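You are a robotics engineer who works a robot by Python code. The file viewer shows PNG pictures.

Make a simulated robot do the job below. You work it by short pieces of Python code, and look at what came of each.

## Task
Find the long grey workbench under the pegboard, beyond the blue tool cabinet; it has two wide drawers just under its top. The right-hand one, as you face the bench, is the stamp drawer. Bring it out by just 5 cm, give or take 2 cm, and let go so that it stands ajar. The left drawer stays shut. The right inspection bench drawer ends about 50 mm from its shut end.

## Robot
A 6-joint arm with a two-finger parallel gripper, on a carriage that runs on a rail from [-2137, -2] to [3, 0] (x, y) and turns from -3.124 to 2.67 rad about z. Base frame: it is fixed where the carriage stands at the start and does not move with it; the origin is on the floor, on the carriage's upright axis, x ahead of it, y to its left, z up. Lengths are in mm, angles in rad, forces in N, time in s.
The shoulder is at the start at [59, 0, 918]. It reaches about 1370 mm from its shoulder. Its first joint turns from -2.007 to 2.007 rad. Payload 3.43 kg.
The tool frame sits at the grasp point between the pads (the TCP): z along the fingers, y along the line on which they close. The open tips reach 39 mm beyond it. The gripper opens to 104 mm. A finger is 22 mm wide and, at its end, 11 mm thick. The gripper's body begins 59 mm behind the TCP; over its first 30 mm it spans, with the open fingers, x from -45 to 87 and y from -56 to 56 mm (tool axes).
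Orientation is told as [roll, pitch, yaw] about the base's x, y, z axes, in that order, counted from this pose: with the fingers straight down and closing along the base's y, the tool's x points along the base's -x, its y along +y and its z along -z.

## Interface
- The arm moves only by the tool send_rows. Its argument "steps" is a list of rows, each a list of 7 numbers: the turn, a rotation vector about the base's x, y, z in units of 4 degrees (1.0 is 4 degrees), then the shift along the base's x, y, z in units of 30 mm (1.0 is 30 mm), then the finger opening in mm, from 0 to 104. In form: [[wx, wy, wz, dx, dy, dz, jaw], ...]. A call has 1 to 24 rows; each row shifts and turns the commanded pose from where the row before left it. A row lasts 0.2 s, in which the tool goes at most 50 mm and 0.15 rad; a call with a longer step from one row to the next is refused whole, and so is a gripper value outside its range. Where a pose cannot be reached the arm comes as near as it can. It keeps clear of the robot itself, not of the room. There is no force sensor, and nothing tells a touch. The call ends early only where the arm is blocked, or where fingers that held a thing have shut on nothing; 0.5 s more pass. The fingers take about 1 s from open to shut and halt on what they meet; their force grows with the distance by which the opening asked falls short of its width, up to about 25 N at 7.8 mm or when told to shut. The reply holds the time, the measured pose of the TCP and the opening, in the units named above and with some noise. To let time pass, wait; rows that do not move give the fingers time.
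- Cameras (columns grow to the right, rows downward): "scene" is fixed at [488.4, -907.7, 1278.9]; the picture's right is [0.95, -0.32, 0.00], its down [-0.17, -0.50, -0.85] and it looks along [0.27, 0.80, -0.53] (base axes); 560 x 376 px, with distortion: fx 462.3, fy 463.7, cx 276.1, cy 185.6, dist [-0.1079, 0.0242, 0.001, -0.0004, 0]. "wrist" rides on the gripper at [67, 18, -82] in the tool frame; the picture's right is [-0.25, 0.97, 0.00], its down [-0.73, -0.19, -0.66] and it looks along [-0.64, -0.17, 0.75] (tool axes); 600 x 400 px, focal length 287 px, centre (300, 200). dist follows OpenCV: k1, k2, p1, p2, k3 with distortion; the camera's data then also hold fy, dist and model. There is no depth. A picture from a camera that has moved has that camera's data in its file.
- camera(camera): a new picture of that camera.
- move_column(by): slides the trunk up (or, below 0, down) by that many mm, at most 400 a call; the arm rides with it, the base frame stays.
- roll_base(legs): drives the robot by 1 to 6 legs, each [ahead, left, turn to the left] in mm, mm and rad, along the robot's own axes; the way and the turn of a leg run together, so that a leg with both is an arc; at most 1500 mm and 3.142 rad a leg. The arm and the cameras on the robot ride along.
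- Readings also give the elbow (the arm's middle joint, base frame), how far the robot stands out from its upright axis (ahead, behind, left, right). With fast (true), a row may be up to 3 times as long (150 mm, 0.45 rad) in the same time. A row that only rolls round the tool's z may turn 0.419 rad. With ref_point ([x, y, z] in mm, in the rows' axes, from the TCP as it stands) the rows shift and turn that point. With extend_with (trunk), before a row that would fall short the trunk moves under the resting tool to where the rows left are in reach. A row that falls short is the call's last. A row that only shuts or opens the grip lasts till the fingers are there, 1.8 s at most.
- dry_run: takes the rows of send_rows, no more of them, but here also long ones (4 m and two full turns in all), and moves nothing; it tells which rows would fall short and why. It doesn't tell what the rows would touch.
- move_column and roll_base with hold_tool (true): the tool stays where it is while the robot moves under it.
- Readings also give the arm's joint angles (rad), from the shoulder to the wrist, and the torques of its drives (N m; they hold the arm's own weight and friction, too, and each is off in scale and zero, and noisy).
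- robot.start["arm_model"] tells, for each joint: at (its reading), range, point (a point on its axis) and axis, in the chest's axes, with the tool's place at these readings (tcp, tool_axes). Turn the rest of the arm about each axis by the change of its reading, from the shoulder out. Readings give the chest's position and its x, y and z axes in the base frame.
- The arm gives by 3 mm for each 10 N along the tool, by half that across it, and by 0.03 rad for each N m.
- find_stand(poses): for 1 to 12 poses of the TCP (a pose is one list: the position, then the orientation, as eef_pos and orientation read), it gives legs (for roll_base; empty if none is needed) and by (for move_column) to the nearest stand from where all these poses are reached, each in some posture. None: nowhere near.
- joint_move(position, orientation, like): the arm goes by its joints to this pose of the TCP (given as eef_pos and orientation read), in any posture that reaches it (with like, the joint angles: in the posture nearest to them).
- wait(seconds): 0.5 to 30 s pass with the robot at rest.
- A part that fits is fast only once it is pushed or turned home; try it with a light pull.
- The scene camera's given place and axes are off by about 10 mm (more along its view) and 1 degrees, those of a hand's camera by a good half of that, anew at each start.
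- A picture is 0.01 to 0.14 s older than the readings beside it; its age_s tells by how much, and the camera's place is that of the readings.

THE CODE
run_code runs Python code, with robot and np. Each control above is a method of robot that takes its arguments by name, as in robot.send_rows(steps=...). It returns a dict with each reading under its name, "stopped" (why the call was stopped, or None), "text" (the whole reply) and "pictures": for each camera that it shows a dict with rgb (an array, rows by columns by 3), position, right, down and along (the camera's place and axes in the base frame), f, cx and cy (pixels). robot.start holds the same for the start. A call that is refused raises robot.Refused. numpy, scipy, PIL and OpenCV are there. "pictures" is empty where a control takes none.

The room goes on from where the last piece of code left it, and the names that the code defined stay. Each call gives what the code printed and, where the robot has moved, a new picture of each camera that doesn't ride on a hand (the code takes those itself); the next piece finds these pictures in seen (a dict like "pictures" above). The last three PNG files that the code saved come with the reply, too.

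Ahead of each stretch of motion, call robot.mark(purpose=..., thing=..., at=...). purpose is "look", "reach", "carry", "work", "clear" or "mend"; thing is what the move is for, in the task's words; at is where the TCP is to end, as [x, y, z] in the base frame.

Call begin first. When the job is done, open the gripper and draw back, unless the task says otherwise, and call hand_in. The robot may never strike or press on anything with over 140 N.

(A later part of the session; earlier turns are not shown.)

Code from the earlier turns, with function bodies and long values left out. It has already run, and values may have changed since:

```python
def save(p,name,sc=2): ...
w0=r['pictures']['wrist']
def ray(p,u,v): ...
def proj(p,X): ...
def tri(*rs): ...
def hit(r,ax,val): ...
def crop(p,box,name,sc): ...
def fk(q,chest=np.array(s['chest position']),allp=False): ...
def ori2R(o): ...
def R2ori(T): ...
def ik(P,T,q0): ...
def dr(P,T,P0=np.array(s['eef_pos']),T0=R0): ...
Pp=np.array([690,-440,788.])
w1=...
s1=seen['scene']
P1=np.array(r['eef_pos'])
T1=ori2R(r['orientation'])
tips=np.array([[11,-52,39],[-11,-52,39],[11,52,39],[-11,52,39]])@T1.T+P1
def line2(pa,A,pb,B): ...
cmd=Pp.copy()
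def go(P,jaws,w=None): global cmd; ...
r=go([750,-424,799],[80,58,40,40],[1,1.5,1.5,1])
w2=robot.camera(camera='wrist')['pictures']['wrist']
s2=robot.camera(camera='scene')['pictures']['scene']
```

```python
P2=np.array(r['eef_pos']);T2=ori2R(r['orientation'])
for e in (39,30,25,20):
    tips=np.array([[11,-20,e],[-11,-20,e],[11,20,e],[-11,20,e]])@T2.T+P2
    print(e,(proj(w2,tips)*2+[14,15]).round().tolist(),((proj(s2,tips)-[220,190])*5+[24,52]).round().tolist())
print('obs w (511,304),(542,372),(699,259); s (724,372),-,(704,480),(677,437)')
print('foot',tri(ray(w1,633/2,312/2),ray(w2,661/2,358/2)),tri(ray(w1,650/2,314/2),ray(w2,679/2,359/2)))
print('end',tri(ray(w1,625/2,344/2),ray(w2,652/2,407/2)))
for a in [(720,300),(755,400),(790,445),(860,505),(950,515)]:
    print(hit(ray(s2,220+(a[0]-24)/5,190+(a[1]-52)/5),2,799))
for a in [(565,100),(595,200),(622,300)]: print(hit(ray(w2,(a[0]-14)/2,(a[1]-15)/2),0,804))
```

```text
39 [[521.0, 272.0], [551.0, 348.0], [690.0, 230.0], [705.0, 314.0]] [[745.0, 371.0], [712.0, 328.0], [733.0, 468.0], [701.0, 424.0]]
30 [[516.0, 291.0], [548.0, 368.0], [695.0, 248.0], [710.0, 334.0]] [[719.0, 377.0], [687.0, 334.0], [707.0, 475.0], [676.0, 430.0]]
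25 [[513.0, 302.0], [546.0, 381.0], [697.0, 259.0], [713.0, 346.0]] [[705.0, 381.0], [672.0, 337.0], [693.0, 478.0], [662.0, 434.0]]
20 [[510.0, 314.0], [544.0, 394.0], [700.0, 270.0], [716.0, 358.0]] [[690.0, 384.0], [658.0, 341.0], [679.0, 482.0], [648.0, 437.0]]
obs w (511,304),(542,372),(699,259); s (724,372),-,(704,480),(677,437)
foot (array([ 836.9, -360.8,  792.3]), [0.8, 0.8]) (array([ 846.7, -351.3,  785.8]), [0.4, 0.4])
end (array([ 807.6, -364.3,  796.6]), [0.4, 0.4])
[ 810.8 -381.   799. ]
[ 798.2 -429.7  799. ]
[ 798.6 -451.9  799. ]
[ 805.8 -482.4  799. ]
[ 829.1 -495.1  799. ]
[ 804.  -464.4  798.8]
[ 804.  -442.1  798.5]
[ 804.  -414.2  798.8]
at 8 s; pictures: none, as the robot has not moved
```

```python
robot.mark(purpose='reach',thing='right drawer handle',at=[801,-427,799])
r=go([801,-427,799],[40,36,32,0],[1.2,1.3,.8,0])
w3=robot.camera(camera='wrist')['pictures']['wrist'];save(w3,'w3.png')
s3=robot.camera(camera='scene')['pictures']['scene'];crop(s3,(220,190,450,356),'a.png',5);Pg=np.array(r['eef_pos'])
```

```text
None {'time_s': 10.2, 'eef_pos': [802.5, -426.5, 798.6], 'orientation': [-1.575, 0.002, 1.568], 'opening': 11.2, 'joint torques': [2.12, -65.05, 3.64, -3.95, 0.2, -2.36, -0.33]}
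at 10 s; pictures: scene, w3.png, a.png
```

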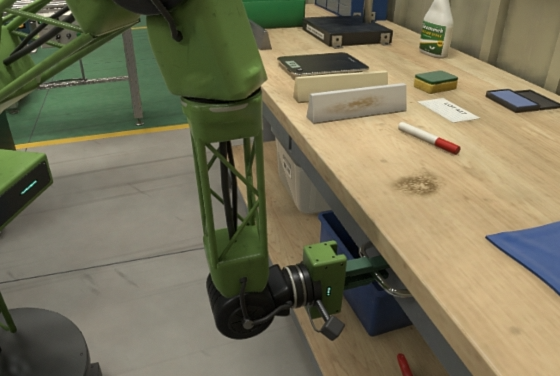

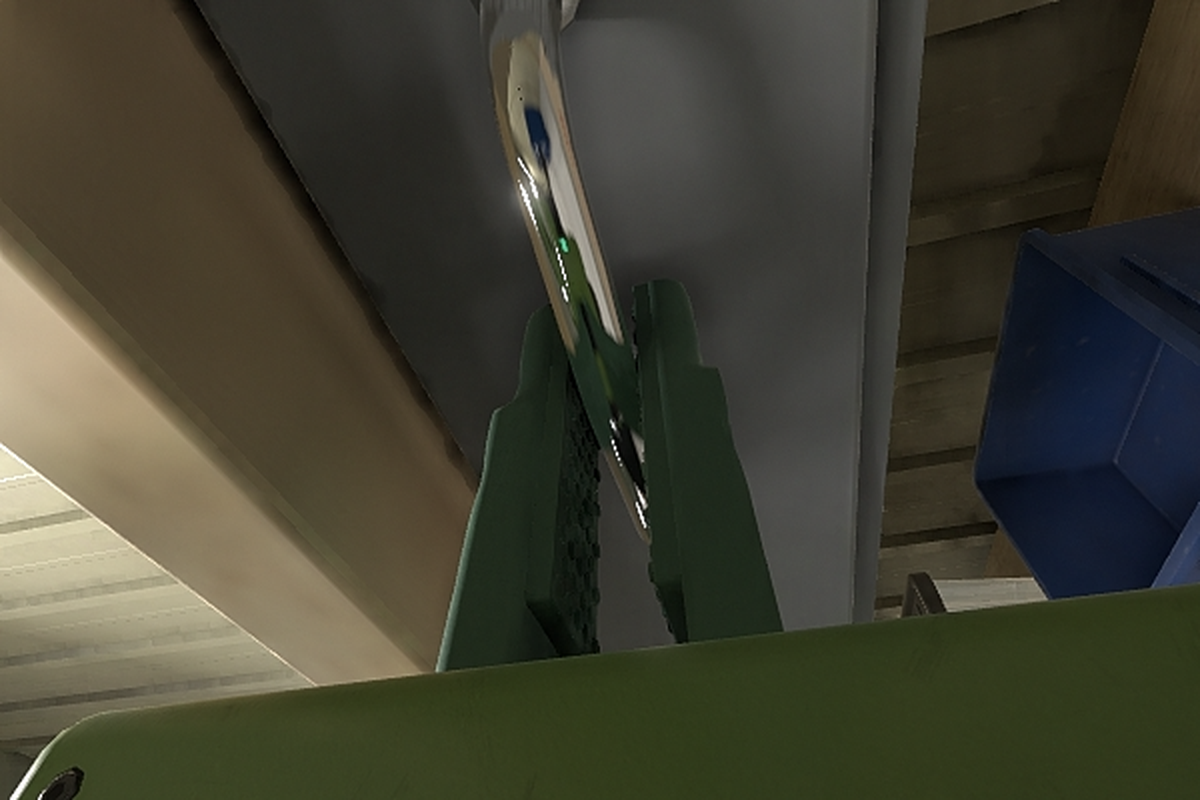

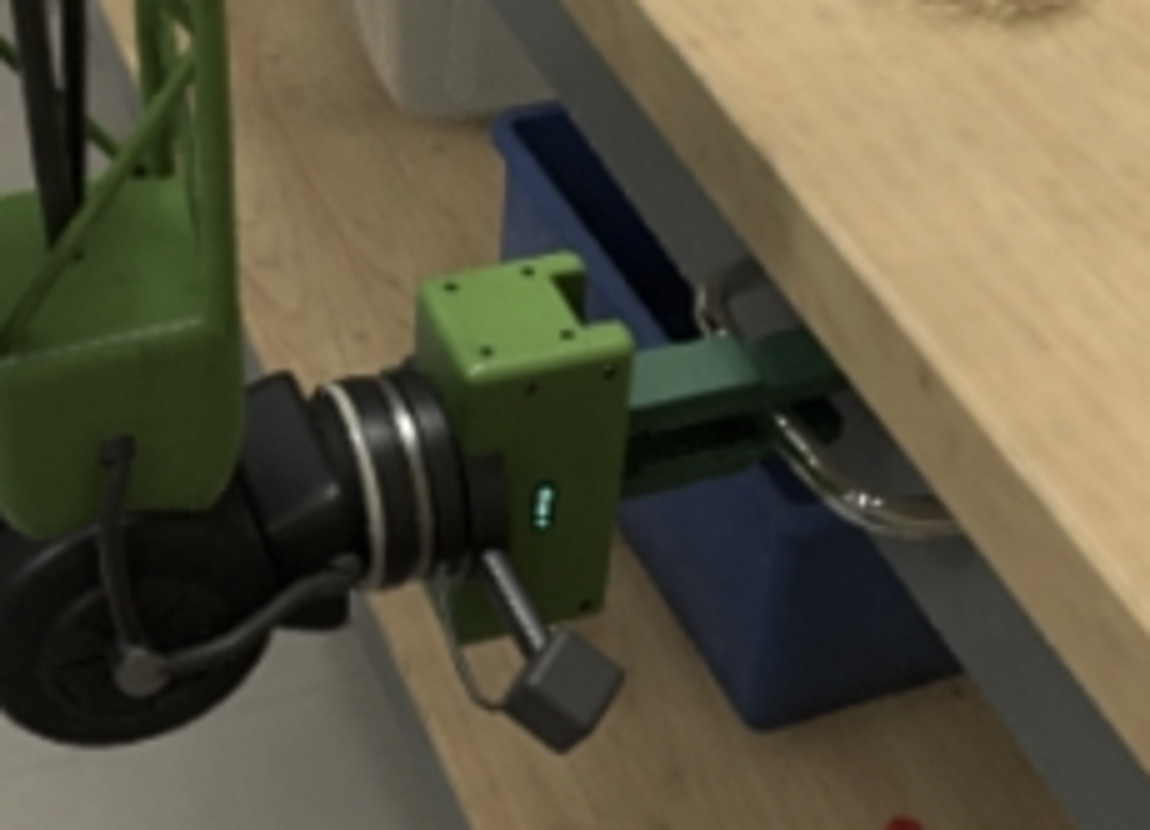

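```python
robot.mark(purpose='work',thing='right drawer',at=[750,-427,799])
r=go([750,-427,799],[0]*7,[.5,1,1.3,1.4,1.3,1,.5])
w4=robot.camera(camera='wrist')['pictures']['wrist'];save(w4,'w4.png')
s4=robot.camera(camera='scene')['pictures']['scene'];crop(s4,(220,190,450,356),'a.png',5);print(np.array(r['eef_pos'])-Pg)
```

```text
None {'time_s': 11.9, 'eef_pos': [752.3, -425.2, 797.7], 'orientation': [-1.575, 0.002, 1.566], 'opening': 11.2, 'joint torques': [6.33, -62.81, 3.68, -0.15, 0.63, -2.22, -0.21]}
[-50.2   1.3  -0.9]
at 12 s; pictures: scene, w4.png, a.png
```

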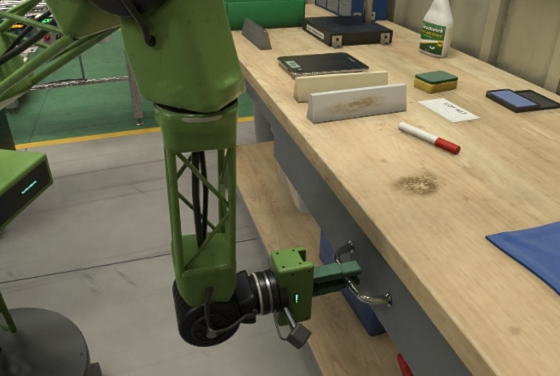

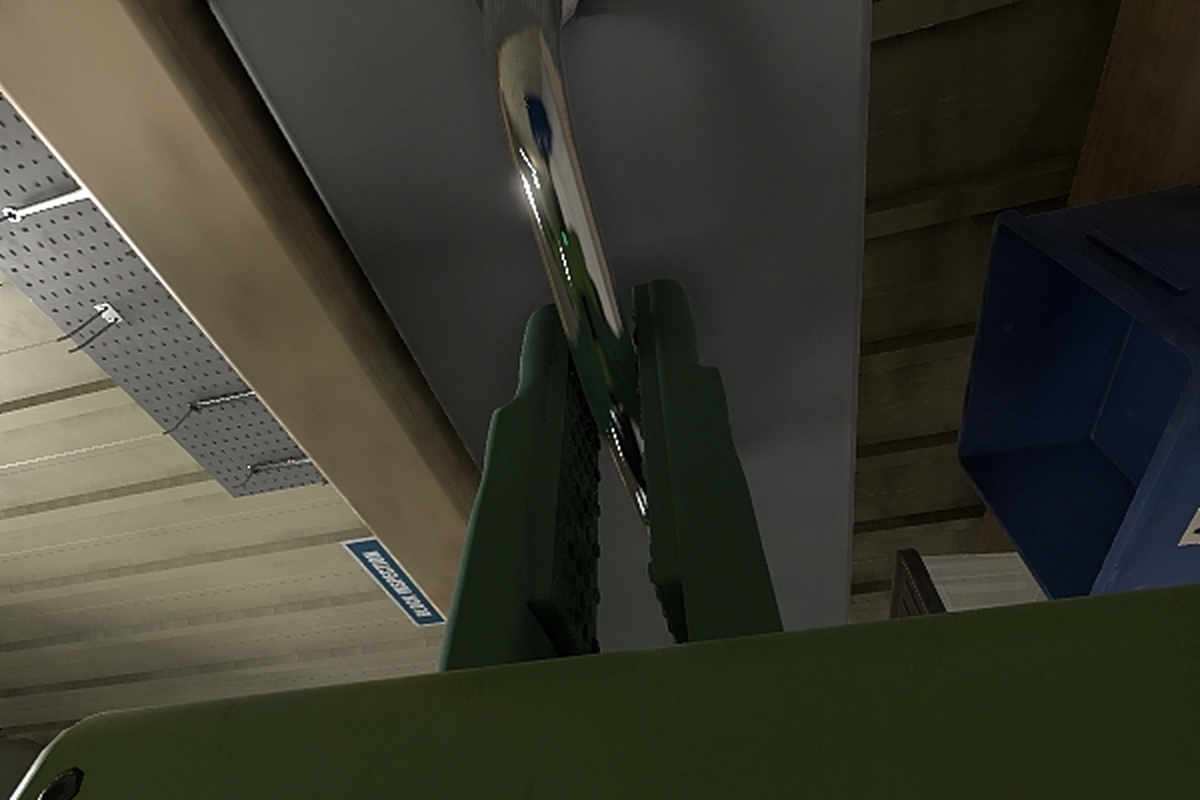

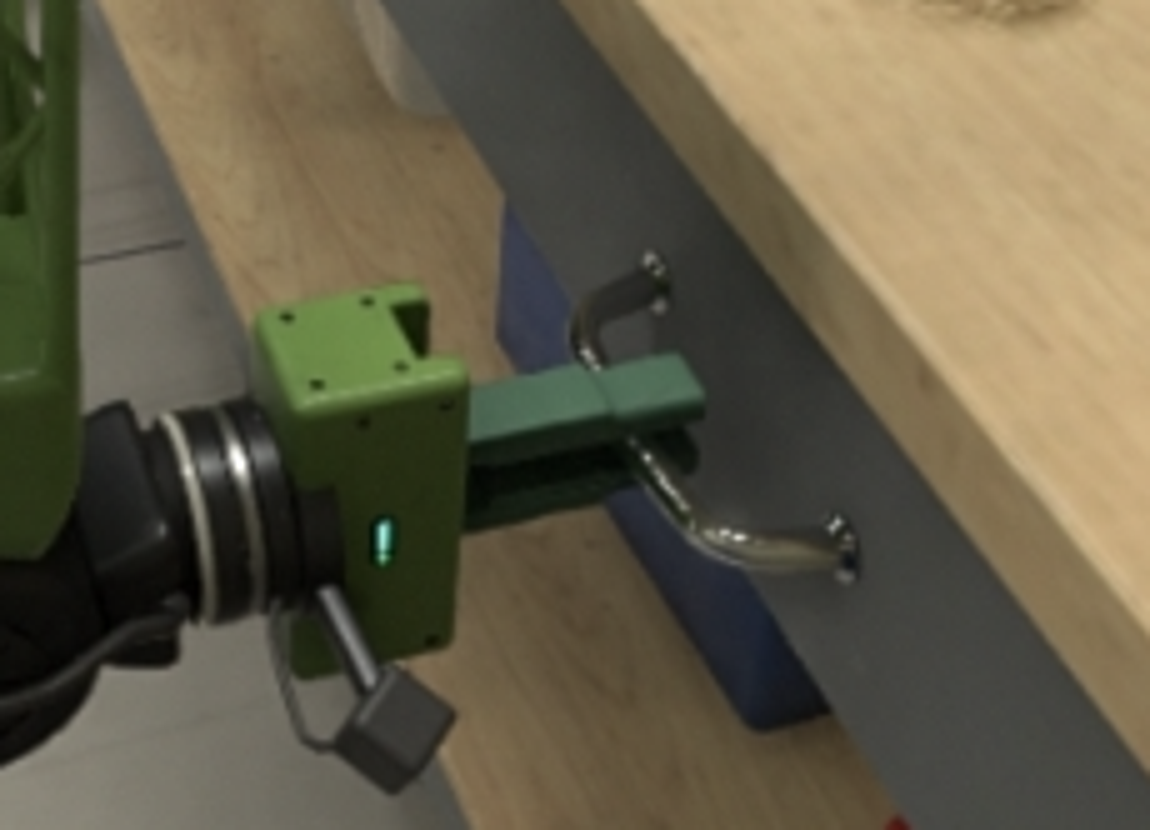

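```python
robot.mark(purpose='clear',thing='right drawer handle',at=[660,-427,799])
r=go([660,-427,799],[40,48,58,68,70],[0,.8,1.3,1.3,.8])
w5=robot.camera(camera='wrist')['pictures']['wrist'];save(w5,'w5.png')
s5=robot.camera(camera='scene')['pictures']['scene'];crop(s5,(220,190,450,356),'a.png',5);crop(s5,(190,10,330,190),'c.png',5)
```

```text
None {'time_s': 13.8, 'eef_pos': [659.0, -426.3, 798.9], 'orientation': [-1.573, 0.001, 1.571], 'opening': 69.6, 'joint torques': [2.17, -60.75, 3.85, 2.49, -0.31, -2.24, -0.32]}
at 14 s; pictures: scene, w5.png, a.png, c.png
```

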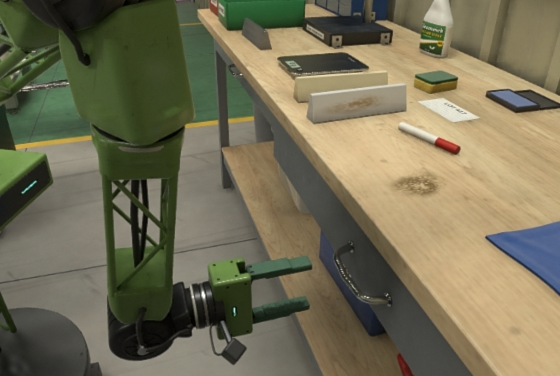

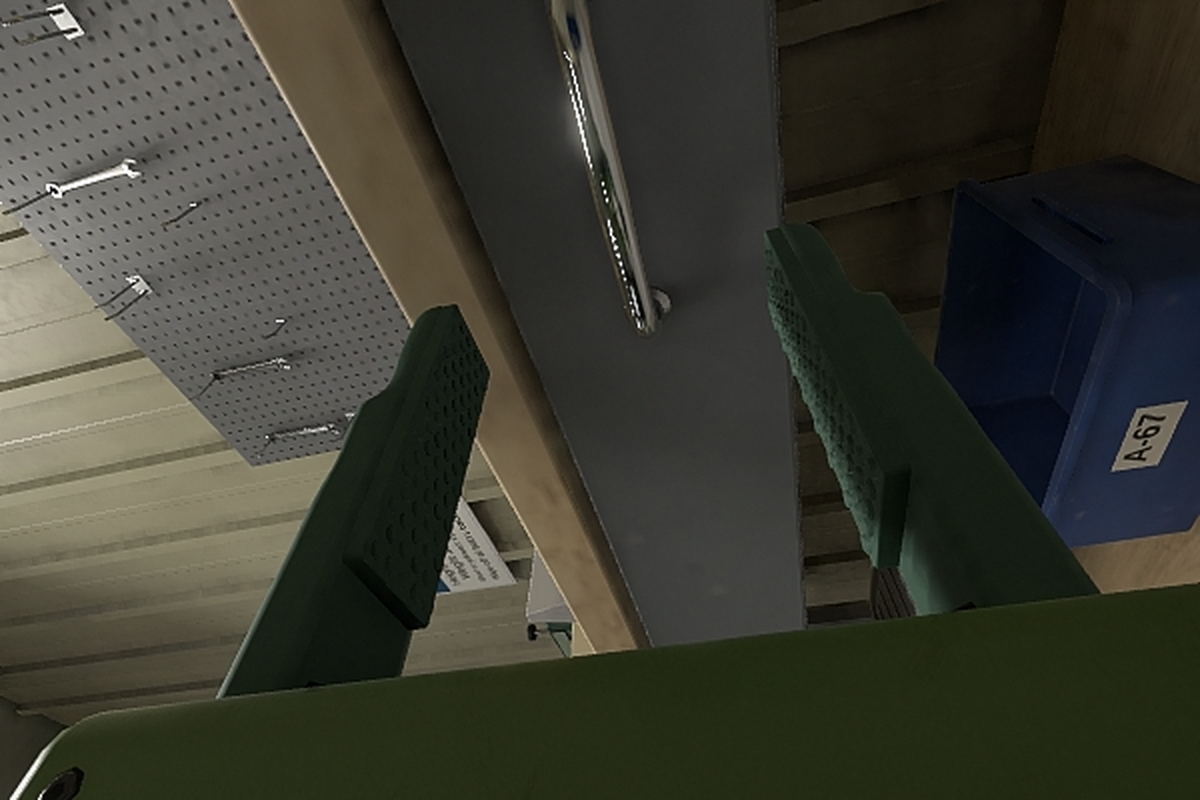

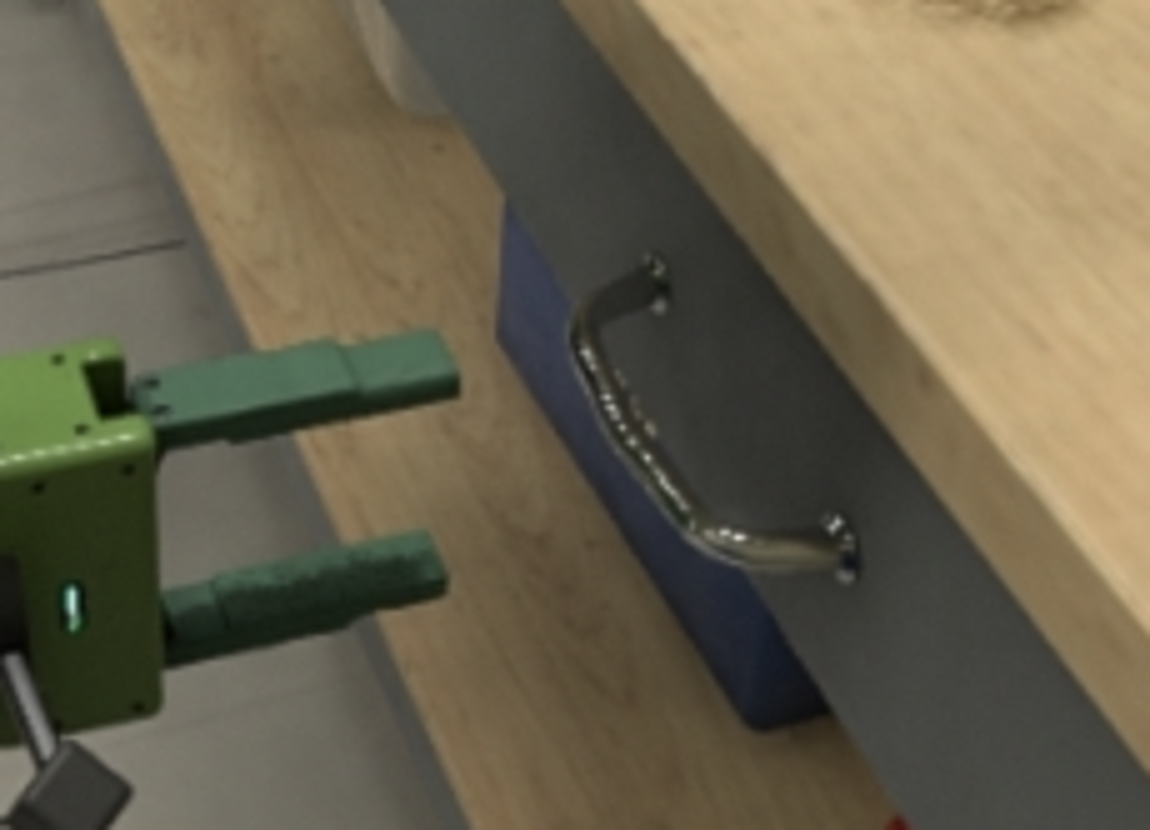

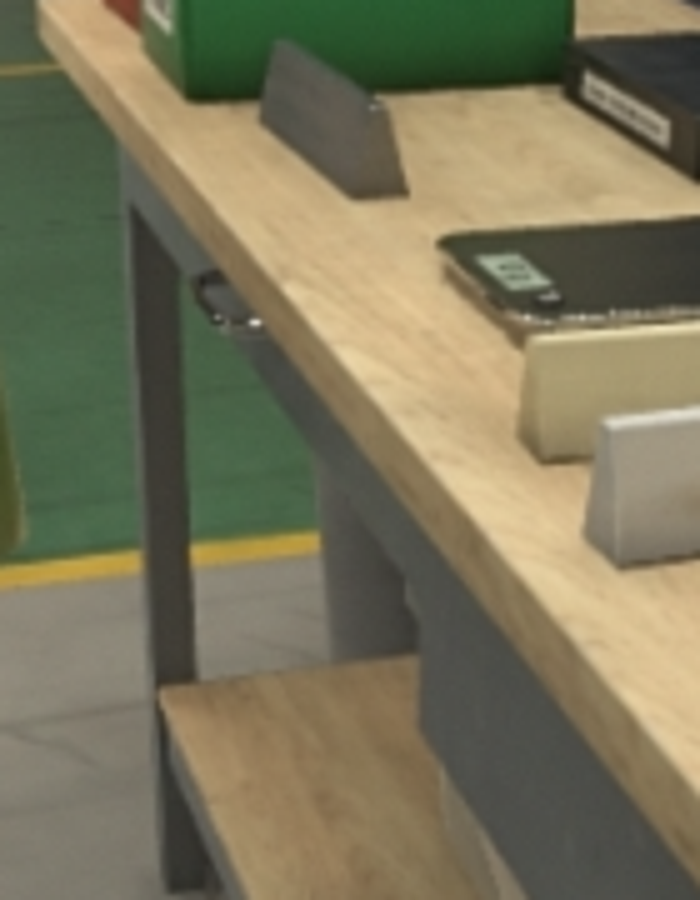

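```python
f=lambda a:hit(ray(s5,220+(a[0]-24)/5,190+(a[1]-52)/5),2,799)
for a,b in [((697,298),(571,330)),((862,500),(712,532))]: print(f(a),f(b),f(b)-f(a))
print('left handle',hit(ray(s5,190+208/5-4.8,10+308/5-10.4),2,799))
```

```text
[ 804.  -377.5  799. ] [ 757.4 -379.2  799. ] [-46.6  -1.7   0. ]
[ 807.4 -480.7  799. ] [ 758.7 -477.9  799. ] [-48.7   2.8   0. ]
left handle [832.1 660.8 799. ]
at 14 s; pictures: none, as the robot has not moved
```

Request:
hand_in()

```text
Handed in.
```

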